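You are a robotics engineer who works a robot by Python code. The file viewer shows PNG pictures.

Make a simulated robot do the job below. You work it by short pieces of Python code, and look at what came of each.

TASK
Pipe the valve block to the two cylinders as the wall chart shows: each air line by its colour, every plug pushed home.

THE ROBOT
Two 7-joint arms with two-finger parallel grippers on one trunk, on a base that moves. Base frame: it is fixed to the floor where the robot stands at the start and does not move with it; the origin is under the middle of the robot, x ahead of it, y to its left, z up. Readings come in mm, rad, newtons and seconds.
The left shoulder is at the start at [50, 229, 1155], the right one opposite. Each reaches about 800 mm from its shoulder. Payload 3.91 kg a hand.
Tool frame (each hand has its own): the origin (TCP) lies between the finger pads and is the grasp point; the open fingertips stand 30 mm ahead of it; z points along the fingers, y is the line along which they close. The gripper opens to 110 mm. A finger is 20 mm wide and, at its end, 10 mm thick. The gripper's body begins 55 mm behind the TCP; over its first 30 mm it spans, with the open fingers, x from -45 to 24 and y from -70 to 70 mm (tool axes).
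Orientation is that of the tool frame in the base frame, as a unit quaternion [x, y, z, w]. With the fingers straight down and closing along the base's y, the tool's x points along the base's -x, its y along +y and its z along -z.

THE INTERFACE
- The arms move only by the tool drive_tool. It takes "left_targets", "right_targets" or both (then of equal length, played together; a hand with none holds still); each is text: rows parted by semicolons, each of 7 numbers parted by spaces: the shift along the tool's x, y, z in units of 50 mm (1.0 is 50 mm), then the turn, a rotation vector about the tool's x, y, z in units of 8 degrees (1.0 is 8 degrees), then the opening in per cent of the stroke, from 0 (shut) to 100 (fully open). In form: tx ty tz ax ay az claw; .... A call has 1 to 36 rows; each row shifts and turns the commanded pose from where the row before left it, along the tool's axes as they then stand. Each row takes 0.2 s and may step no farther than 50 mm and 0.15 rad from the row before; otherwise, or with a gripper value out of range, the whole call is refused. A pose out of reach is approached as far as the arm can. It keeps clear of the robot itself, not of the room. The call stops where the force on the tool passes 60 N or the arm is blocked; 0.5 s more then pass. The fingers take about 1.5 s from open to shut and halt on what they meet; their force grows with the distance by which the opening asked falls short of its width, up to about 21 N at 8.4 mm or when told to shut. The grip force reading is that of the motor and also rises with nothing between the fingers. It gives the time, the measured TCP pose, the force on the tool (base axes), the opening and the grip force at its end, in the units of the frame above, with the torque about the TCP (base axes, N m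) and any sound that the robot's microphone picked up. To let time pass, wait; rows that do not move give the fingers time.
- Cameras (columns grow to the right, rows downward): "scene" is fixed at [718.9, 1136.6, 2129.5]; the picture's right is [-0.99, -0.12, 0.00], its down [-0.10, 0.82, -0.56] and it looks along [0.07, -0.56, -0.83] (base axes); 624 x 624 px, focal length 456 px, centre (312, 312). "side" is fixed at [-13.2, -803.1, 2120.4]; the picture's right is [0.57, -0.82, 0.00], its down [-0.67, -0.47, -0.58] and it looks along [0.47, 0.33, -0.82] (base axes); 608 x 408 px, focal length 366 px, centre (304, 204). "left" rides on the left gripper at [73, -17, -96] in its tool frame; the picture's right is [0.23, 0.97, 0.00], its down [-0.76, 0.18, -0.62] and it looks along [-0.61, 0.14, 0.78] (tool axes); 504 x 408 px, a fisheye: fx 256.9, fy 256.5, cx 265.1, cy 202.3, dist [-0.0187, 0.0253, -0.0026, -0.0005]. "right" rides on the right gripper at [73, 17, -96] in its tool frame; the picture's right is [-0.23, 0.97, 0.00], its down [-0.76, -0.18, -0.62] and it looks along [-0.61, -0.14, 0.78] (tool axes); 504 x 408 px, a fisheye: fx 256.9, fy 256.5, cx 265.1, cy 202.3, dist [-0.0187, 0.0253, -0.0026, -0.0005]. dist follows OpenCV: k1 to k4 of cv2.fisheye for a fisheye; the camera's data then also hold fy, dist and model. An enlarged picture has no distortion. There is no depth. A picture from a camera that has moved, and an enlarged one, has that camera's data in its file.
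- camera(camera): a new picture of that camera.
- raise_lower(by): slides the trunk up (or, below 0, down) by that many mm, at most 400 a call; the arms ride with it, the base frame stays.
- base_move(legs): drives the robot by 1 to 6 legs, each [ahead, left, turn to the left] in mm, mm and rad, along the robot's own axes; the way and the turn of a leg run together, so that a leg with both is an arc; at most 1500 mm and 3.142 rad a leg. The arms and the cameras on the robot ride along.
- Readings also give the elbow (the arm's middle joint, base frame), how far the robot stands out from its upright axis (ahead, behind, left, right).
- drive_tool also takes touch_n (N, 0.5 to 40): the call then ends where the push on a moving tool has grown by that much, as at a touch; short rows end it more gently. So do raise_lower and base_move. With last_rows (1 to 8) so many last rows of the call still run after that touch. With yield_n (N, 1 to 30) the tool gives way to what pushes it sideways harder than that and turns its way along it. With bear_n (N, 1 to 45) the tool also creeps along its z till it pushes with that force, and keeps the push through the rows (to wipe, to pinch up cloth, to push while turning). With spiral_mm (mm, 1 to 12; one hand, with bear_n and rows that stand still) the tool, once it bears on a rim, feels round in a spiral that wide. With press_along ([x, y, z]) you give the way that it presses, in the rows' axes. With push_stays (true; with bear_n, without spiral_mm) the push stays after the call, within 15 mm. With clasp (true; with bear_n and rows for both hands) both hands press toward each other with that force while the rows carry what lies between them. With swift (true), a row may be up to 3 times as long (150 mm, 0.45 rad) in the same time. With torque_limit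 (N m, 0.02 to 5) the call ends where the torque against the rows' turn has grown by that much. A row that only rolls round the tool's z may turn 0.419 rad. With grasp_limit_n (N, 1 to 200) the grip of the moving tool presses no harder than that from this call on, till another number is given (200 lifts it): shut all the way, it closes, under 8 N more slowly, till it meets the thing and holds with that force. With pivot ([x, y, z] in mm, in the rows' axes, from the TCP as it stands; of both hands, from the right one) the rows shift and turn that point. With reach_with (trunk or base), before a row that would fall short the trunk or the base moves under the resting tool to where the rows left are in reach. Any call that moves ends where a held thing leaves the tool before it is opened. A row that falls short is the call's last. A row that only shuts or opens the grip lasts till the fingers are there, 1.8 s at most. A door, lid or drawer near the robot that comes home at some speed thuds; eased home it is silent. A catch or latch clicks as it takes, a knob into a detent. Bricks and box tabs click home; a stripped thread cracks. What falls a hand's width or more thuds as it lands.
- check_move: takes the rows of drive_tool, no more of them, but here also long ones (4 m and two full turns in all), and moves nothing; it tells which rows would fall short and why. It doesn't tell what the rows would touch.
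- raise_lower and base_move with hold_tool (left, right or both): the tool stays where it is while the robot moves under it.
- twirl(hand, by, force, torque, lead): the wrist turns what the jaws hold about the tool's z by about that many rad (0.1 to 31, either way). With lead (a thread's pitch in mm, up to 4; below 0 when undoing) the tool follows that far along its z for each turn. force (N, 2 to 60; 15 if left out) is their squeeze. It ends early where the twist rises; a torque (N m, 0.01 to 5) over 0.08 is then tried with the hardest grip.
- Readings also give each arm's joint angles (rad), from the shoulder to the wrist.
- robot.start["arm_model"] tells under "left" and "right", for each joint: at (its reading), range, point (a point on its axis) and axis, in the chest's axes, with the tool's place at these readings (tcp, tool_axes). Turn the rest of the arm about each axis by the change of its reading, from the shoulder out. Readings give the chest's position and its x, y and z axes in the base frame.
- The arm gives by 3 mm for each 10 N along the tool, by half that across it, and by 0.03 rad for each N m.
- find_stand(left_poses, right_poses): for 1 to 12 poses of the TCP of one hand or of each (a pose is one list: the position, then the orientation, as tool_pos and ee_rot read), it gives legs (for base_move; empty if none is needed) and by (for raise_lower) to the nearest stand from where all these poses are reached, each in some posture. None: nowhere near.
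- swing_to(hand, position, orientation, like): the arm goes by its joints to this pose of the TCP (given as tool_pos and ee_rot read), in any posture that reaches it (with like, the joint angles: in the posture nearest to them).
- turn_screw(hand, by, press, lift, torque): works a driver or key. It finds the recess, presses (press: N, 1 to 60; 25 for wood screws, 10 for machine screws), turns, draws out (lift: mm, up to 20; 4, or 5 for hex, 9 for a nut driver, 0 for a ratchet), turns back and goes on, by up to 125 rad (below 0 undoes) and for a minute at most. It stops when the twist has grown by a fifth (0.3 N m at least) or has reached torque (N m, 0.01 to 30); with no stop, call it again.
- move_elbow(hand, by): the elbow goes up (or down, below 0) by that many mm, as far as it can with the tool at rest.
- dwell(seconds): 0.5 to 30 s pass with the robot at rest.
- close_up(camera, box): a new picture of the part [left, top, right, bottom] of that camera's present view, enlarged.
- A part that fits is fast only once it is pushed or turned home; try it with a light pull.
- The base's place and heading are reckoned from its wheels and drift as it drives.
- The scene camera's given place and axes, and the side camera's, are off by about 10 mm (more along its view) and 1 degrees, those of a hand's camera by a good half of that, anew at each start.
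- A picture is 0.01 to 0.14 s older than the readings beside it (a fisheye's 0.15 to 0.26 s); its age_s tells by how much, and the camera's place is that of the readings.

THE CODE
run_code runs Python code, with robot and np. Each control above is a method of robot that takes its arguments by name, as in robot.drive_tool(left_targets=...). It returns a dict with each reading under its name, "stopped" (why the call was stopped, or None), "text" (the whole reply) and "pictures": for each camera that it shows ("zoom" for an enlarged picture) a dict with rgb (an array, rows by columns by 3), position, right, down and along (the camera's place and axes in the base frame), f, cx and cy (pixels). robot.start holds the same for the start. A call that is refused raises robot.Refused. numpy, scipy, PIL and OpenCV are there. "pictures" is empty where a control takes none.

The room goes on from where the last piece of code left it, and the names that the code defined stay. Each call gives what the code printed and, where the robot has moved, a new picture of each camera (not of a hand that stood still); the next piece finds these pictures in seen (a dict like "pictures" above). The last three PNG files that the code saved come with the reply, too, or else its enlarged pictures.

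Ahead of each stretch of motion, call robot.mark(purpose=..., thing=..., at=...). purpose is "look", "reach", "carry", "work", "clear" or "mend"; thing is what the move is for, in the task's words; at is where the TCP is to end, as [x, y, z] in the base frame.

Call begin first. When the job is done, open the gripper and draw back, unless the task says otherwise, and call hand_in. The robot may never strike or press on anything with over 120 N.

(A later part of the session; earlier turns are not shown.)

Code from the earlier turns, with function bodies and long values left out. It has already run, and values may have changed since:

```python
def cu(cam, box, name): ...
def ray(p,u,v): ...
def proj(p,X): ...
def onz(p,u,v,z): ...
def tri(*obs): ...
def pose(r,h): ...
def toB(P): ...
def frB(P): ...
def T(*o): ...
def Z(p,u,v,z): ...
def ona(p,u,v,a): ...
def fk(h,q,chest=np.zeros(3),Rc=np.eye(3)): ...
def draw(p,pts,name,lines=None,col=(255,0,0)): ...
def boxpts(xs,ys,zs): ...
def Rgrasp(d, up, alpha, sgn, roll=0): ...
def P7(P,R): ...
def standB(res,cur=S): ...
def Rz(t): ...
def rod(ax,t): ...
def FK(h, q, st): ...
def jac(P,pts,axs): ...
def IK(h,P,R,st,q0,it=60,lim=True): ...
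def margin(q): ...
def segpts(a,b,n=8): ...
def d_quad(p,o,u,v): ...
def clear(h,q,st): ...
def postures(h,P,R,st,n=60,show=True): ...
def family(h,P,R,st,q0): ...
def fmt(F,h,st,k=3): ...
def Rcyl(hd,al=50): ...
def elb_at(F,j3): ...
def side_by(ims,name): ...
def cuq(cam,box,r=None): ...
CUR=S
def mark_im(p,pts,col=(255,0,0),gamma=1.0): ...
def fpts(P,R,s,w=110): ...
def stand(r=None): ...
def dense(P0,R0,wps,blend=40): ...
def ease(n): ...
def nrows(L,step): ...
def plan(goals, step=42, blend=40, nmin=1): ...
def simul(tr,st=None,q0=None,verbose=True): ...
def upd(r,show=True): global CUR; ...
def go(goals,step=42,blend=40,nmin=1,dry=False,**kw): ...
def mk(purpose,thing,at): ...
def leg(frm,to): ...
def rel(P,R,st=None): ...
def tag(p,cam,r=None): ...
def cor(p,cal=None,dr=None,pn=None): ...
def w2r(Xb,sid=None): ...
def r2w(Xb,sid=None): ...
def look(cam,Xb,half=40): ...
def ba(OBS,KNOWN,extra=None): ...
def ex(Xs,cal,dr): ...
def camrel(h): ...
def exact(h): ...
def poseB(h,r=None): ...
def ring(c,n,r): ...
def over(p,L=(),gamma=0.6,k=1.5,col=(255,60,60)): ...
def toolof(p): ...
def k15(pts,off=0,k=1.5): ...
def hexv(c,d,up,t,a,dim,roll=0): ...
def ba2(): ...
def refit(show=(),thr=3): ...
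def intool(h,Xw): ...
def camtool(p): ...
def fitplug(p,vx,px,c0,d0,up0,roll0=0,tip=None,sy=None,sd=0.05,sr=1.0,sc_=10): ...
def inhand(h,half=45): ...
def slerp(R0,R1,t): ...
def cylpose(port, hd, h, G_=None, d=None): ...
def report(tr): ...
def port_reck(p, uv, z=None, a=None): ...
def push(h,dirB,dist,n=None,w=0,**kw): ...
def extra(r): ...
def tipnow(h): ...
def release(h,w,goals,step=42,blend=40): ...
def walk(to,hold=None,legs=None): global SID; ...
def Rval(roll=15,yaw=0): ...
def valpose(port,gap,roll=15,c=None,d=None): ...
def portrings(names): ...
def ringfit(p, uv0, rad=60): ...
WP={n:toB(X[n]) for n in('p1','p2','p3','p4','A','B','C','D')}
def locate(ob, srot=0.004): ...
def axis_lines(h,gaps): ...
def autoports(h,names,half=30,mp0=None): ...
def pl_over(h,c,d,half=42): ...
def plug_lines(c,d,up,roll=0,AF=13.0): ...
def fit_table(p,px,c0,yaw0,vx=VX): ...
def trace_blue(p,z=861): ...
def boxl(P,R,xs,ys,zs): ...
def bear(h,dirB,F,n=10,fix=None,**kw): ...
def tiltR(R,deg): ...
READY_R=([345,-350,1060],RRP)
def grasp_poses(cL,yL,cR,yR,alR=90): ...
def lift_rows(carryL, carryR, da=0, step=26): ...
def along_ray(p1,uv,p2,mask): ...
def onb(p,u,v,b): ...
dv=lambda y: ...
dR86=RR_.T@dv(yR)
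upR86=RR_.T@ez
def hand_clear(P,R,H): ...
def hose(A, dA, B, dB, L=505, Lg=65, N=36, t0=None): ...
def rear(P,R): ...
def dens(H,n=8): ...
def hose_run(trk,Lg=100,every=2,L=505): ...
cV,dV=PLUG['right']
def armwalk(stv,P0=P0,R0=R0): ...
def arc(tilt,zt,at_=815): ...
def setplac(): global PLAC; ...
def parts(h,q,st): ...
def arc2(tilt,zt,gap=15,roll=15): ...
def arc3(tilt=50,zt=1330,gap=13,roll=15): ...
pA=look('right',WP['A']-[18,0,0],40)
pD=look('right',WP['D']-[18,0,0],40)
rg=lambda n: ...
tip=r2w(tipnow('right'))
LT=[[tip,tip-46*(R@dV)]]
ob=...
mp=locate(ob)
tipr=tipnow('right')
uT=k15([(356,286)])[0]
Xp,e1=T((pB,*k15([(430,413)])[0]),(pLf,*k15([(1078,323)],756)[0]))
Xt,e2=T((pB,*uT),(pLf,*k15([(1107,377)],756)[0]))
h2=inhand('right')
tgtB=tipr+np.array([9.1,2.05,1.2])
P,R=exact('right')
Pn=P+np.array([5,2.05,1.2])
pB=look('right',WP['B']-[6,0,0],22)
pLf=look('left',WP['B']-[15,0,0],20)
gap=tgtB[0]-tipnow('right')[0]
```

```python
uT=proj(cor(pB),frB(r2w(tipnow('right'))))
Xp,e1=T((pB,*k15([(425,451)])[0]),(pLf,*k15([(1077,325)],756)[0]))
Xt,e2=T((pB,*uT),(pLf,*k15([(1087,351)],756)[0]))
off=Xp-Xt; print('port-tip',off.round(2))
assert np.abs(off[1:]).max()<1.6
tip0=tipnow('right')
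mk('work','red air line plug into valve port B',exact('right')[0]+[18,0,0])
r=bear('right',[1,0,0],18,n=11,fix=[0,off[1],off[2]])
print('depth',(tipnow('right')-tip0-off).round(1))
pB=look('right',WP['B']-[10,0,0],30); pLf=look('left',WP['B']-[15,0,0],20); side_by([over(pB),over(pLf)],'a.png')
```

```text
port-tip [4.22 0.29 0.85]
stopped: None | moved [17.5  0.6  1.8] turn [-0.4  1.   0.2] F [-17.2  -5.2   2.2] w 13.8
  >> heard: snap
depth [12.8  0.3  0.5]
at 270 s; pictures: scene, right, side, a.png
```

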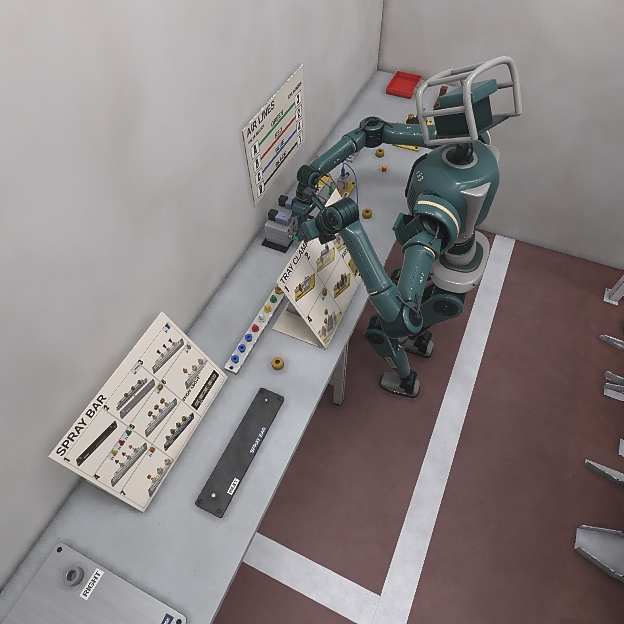

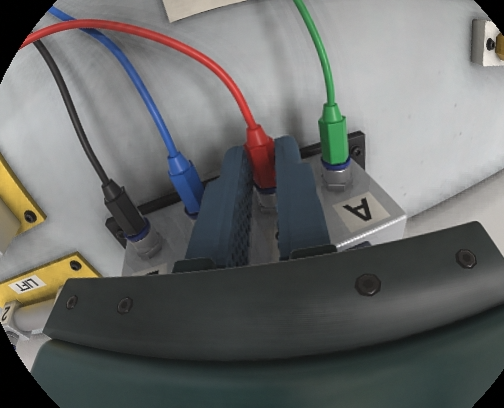

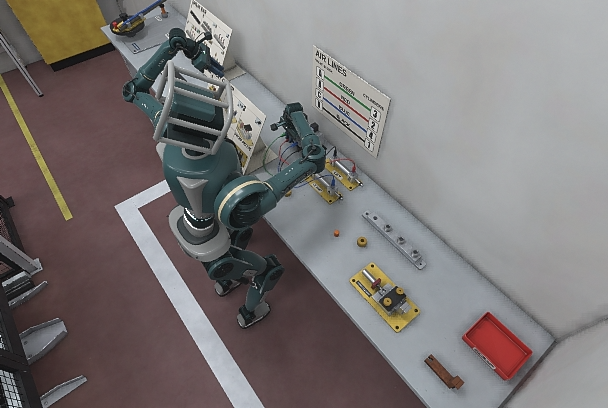

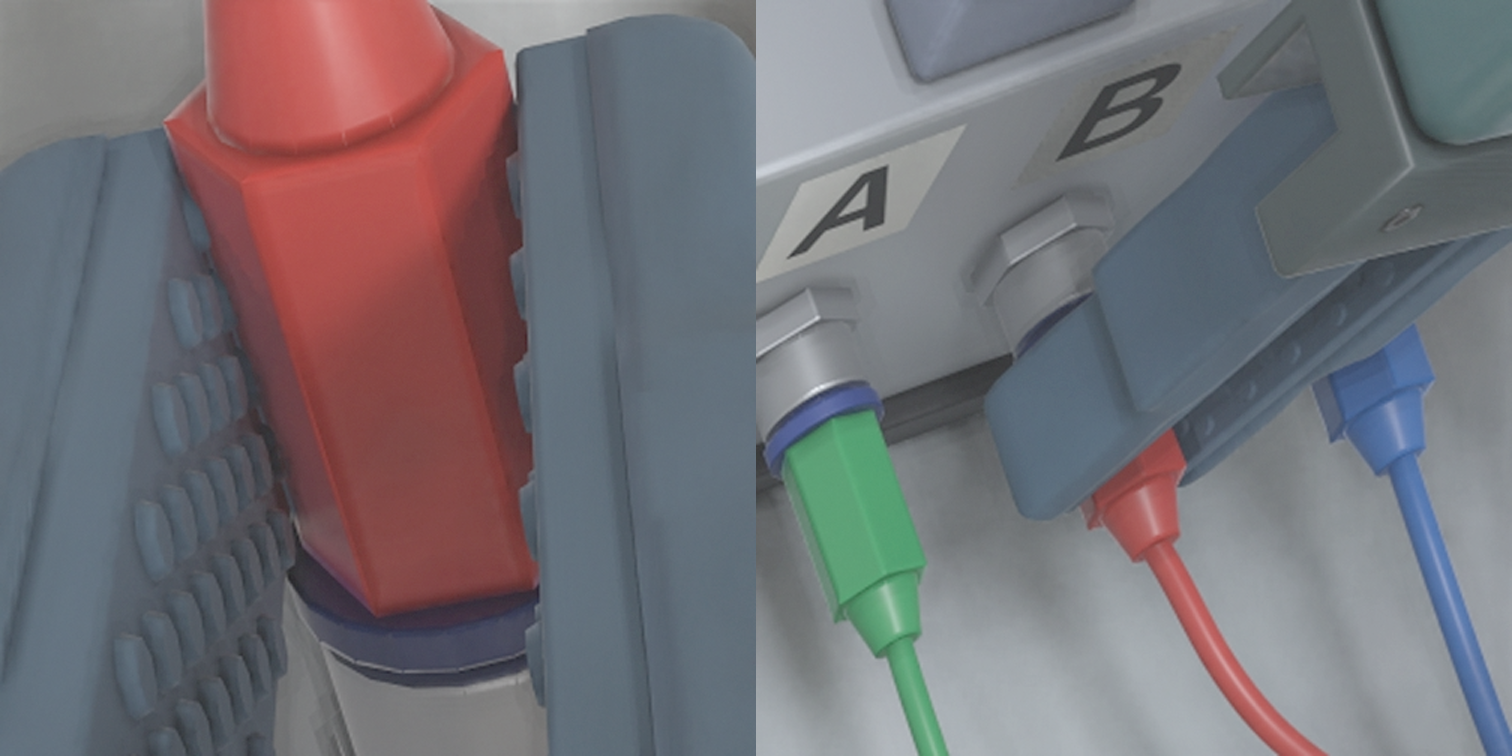

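```python
mk('work','red air line plug in valve port B (light pull)',exact('right')[0]-[2,0,0])
r=push('right',[-1,0,0],13,n=7,touch_n=23)
print('depth',(tipnow('right')-tip0-off).round(1))
pB=look('right',WP['B']-[10,0,0],30); pLf=look('left',WP['B']-[15,0,0],20); side_by([over(pB),over(pLf)],'a.png')
P,R=exact('right'); RD=rel(*READY_R); off_=w2r(WP['B'])-WP['B']; print(P,RD[0])
G={'right':([(P+R@[0,0,-34],R),(P+[-8,-38,62],Rz(np.radians(15))@R),(P+[-25,-120,150],Rval(10,12)),(P+[-75,-240,185],Rval(4,5)),RD],20)}
rows,tr=plan(G,34,20); simul(tr); print(robot.check_move(**rows)['text'])
qq=np.array(CUR['right_joint angles'])
for p_,r_ in tr['right'][:10]:
    qq,ok=IK('right',p_,r_,stand(),qq); print(r2w(p_).round(),parts('right',qq,stand()))
```

```text
stopped: None | moved [-0.8 -0.  -0.1] F [8.  1.4 1.1] w 13.8
depth [12.6  0.2  1.1]
[928.844 222.972 929.007] [ 791.534 -258.912 1060.   ]
right 29 rows ok True min clr(placard,wall,table) [ 29. 115. 123.] margin 0.23 q [ 1.9   1.41 -1.62  2.13 -1.37  1.78 -0.83] elbow [ 563. -442. 1184.]
every row is in reach
[924. 232. 942.] {'fore': 68, 'wrist': 51, 'body': 106, 'cam': 40}
[923. 224. 962.] {'fore': 73, 'wrist': 57, 'body': 95, 'cam': 29}
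[920. 213. 975.] {'fore': 84, 'wrist': 68, 'body': 85, 'cam': 28}
[918. 201. 987.] {'fore': 96, 'wrist': 80, 'body': 77, 'cam': 36}
[ 914.  183. 1006.] {'fore': 111, 'wrist': 84, 'body': 73, 'cam': 47}
[ 910.  161. 1030.] {'fore': 132, 'wrist': 93, 'body': 76, 'cam': 63}
[ 905.  139. 1054.] {'fore': 155, 'wrist': 108, 'body': 80, 'cam': 86}
[ 900.  116. 1075.] {'fore': 178, 'wrist': 126, 'body': 94, 'cam': 112}
[ 889.   88. 1087.] {'fore': 197, 'wrist': 145, 'body': 112, 'cam': 137}
[ 877.   58. 1096.] {'fore': 216, 'wrist': 166, 'body': 134, 'cam': 164}
at 271 s; pictures: scene, side, a.png
```

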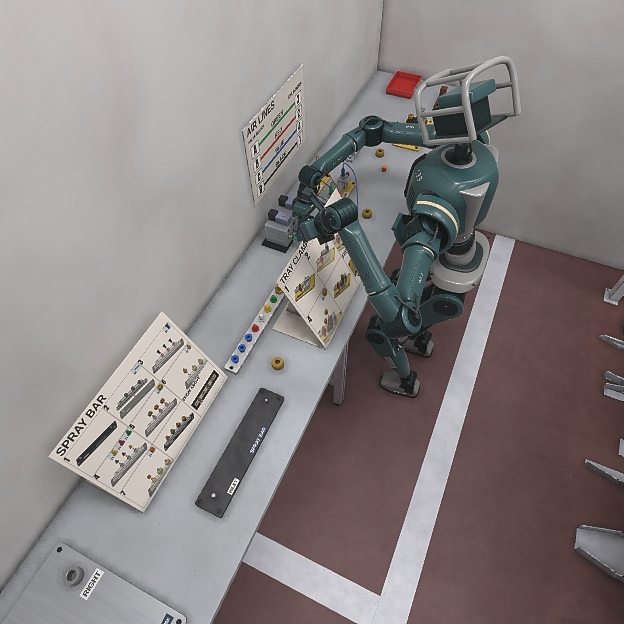

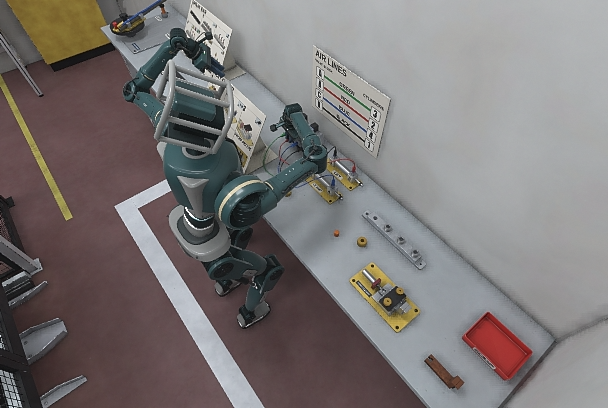

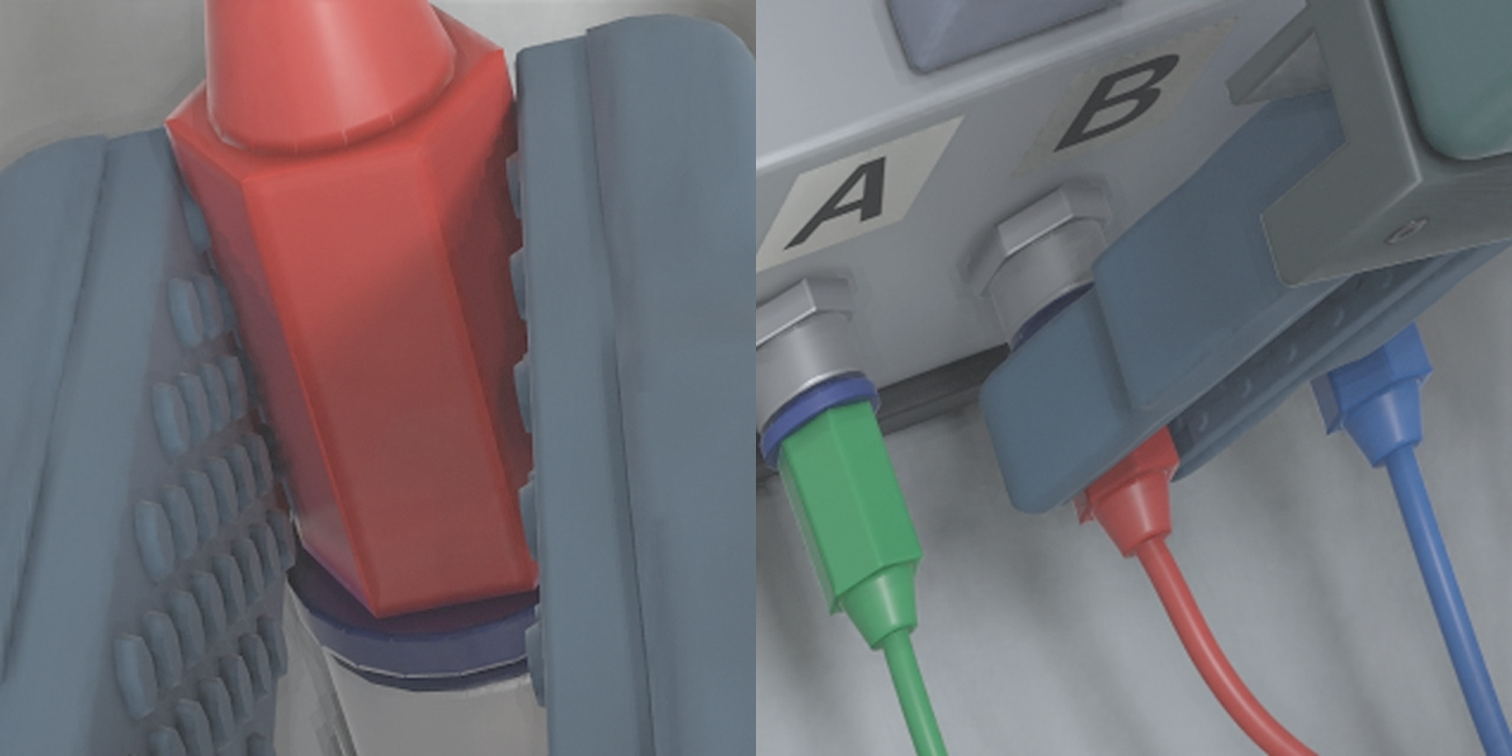

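```python
PE=np.array([775,-235,1105.])
G={'right':([(P+R@[0,0,-34],R),(P+[-8,-38,62],Rz(np.radians(15))@R),(P+[-25,-120,150],Rval(10,12)),(P+[-75,-240,180],Rval(4,5)),(PE,Rval(0,0))],21)}
rows,tr=plan(G,38,20); simul(tr)
rr_=[s.strip().split() for s in rows['right_targets'].split(';')]
for i,s in enumerate(rr_):
    if i>=8: s[-1]='50'
txt='0 0 0 0 0 0 21; '+'; '.join(' '.join(s) for s in rr_)
print(robot.check_move(right_targets=txt)['text'])
mk('clear','red air line plug in valve port B',PE)
r=upd(robot.drive_tool(right_targets=txt)); extra(r)
p=cuq('scene',[255,140,385,270]); q_=cuq('side',[260,105,375,220]); side_by([over(p,k=1.4),over(q_,k=2.1)],'a.png')
```

```text
right 18 rows ok True min clr(placard,wall,table) [ 29. 115. 125.] margin 0.11 q [ 1.89  1.35 -1.43  2.16 -1.25  1.9  -2.27] elbow [ 579. -438. 1192.]
every row is in reach
stopped: None t 276.4 stand [ 443.1   89.     0.4 1165.9]
  left [ 771.3  491.3 1204. ] F [ 0.1  0.3 -0.1] w 30.0 g 0.1 q [ 2.08  1.75 -1.28  2.12 -1.25  1.6  -0.1 ] elbow [ 454.  627. 1154.]
  right [ 772.4 -234.7 1108.1] F [ 0.9 -0.1  0. ] w 54.9 g 0.1 q [ 1.85  1.35 -1.38  2.15 -1.25  1.92 -2.27] elbow [ 581. -439. 1194.]
at 276 s; pictures: scene, right, side
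```

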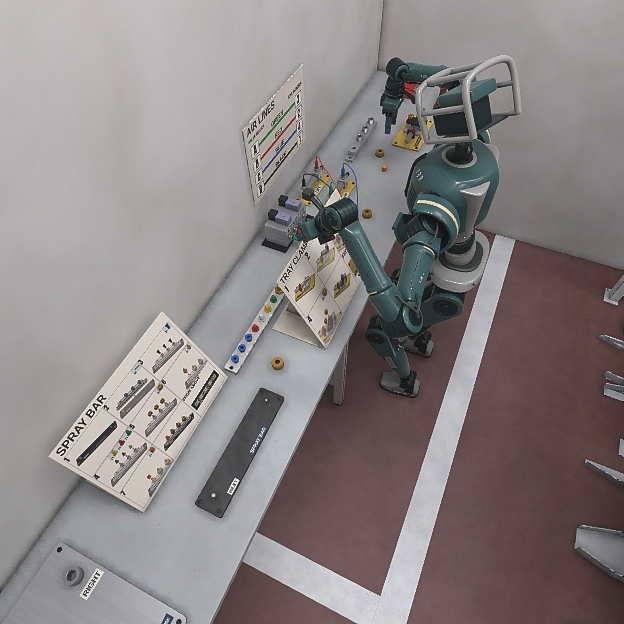

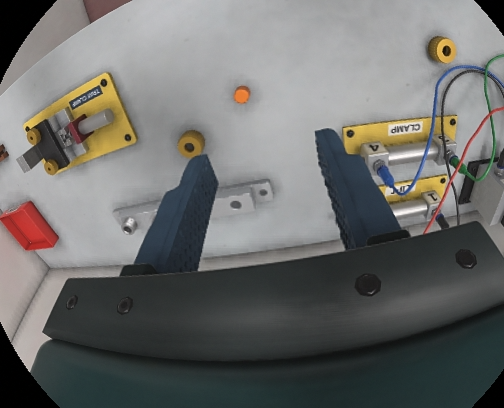

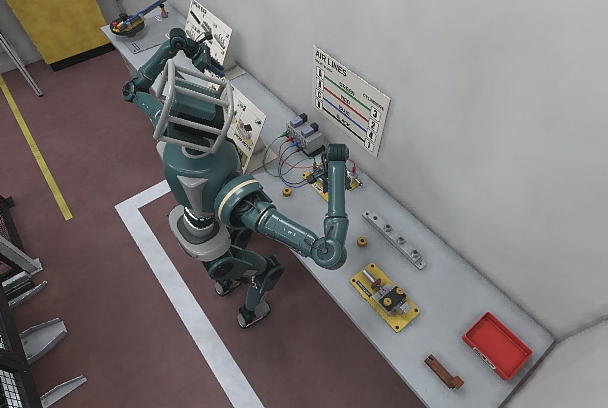

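```python
v1=cuq('left',[330,40,420,110]); v2=cuq('left',[400,0,500,100]); v3=cuq('scene',[292,145,362,215]); v4=cuq('side',[305,40,400,160]); v5=cuq('side',[260,105,345,200]); v6=cuq('right',[360,30,504,240])
side_by([over(v1,k=1.5),over(v2,k=1.5)],'f1.png'); side_by([over(v3,k=1.3),over(v6,k=1.6)],'f2.png'); side_by([over(v4,k=1.8),over(v5,k=1.8)],'f3.png')
```

```text
at 276 s; pictures: f1.png, f2.png
```

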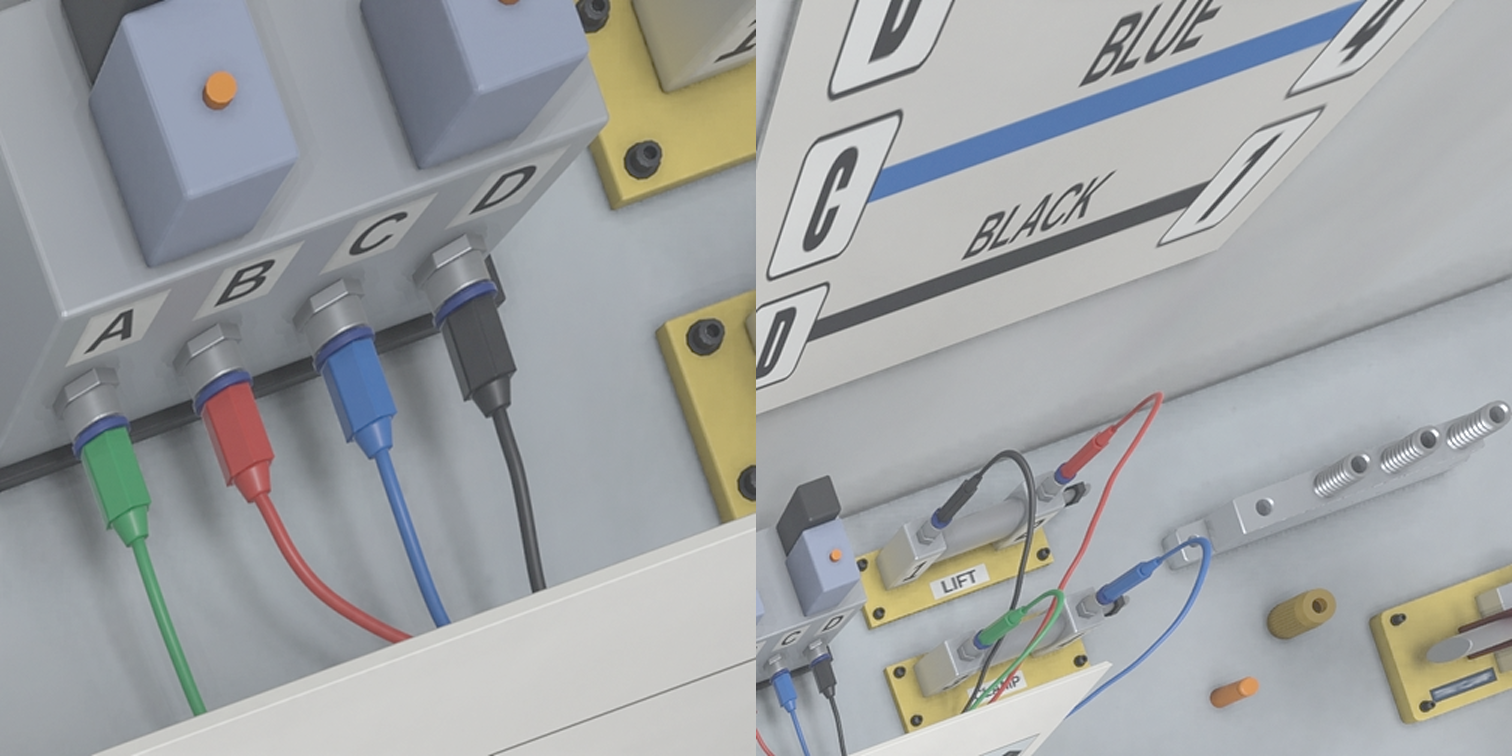

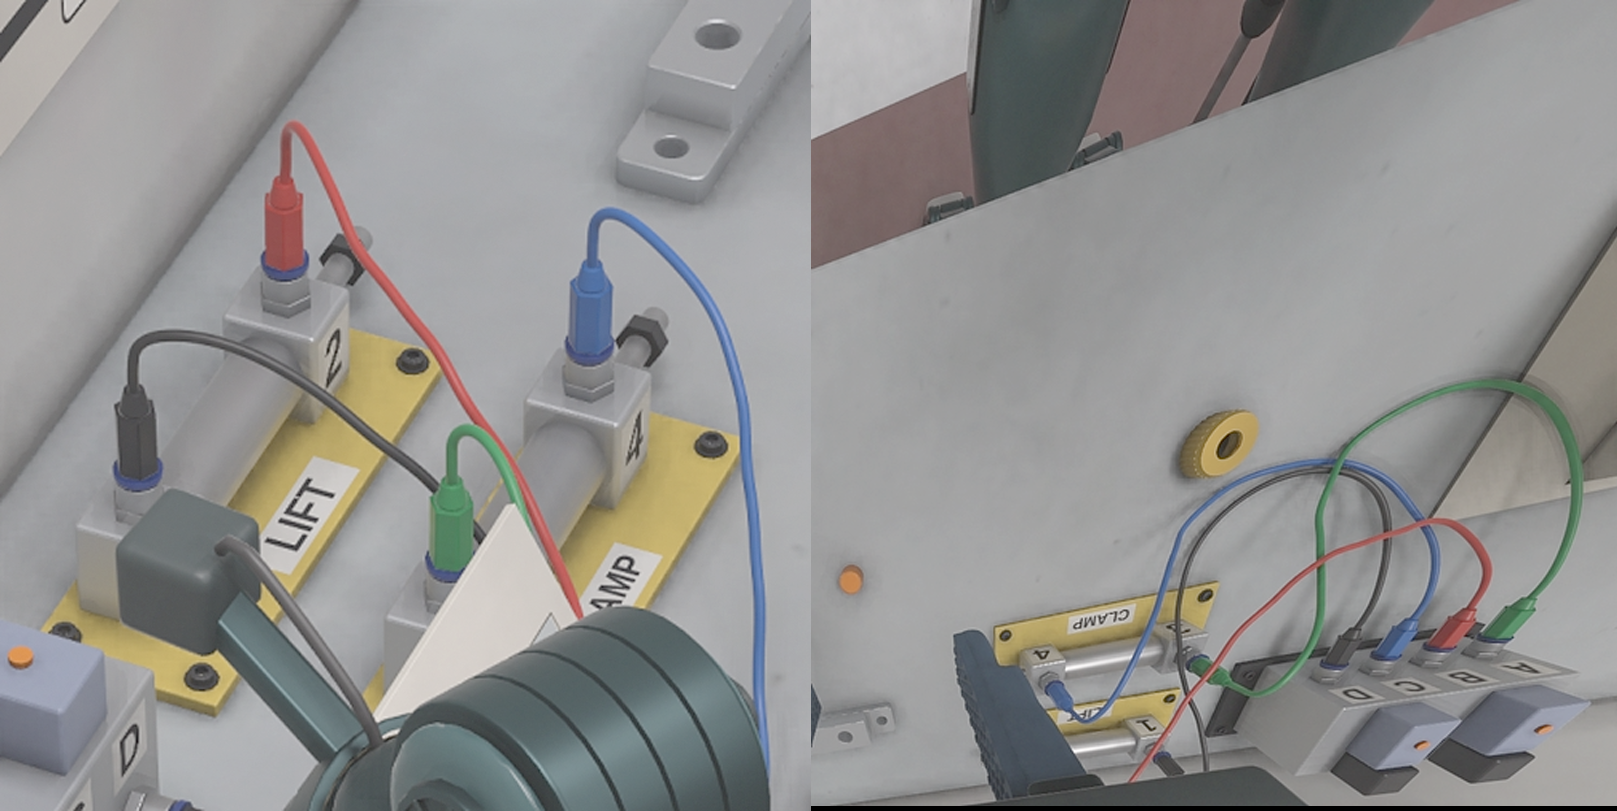

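View /workdir/runs/start0/f3.png

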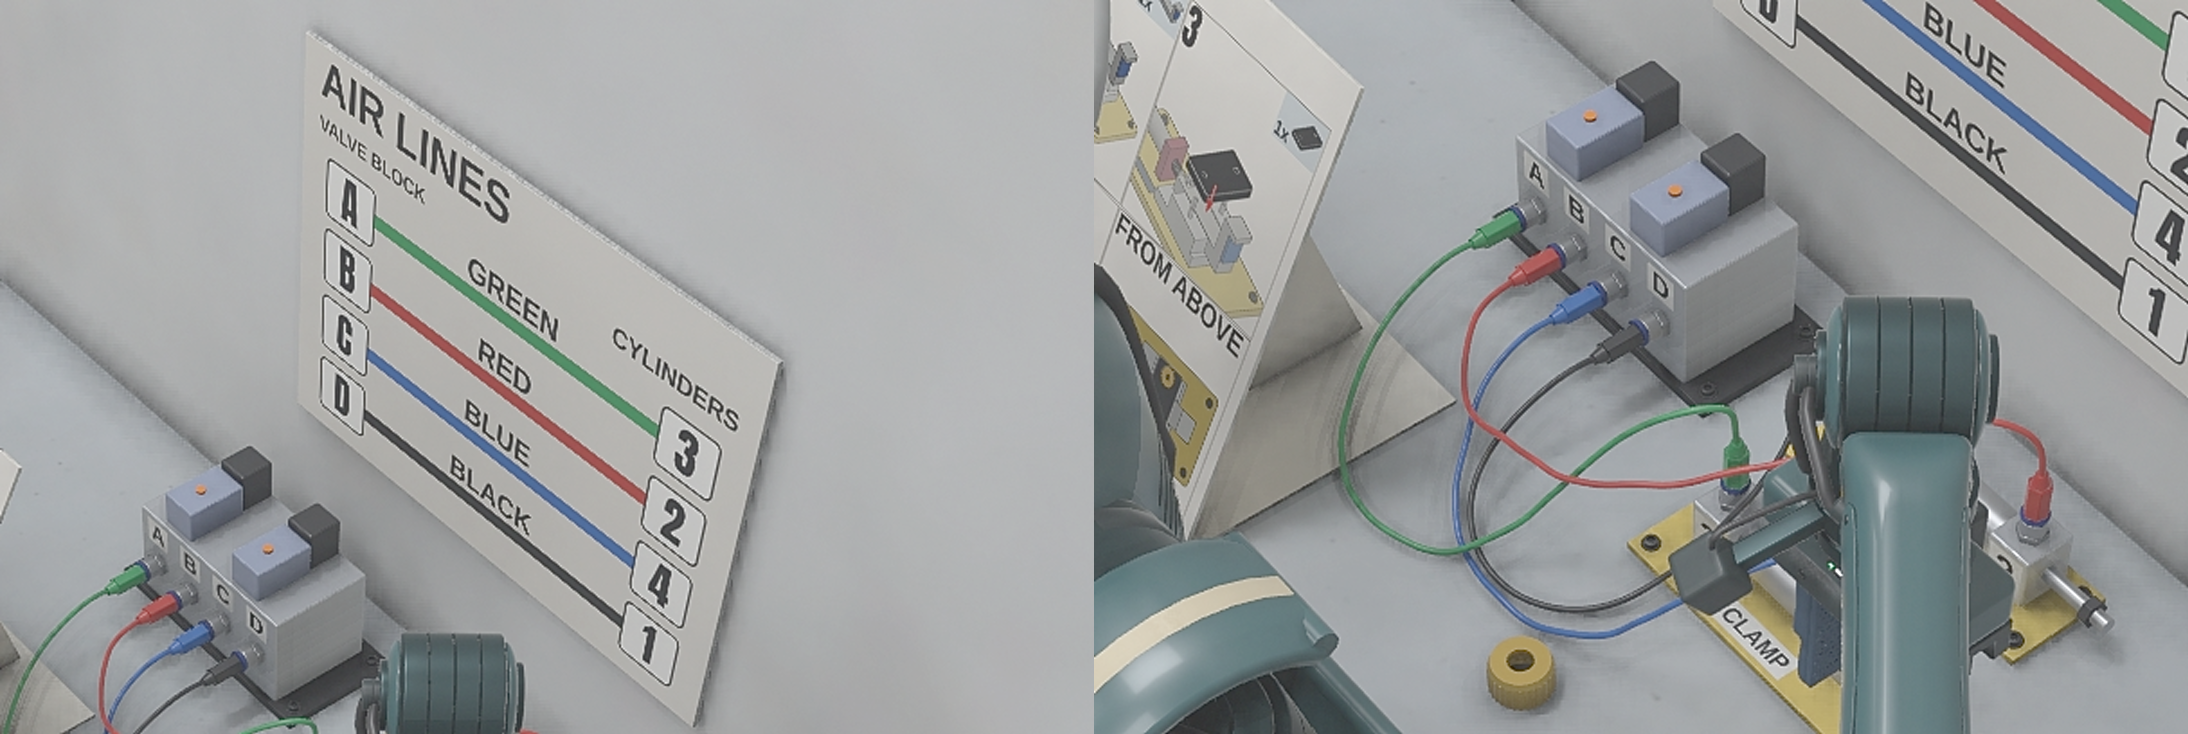

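Request:
hand_in()

```text
Handed in.
```

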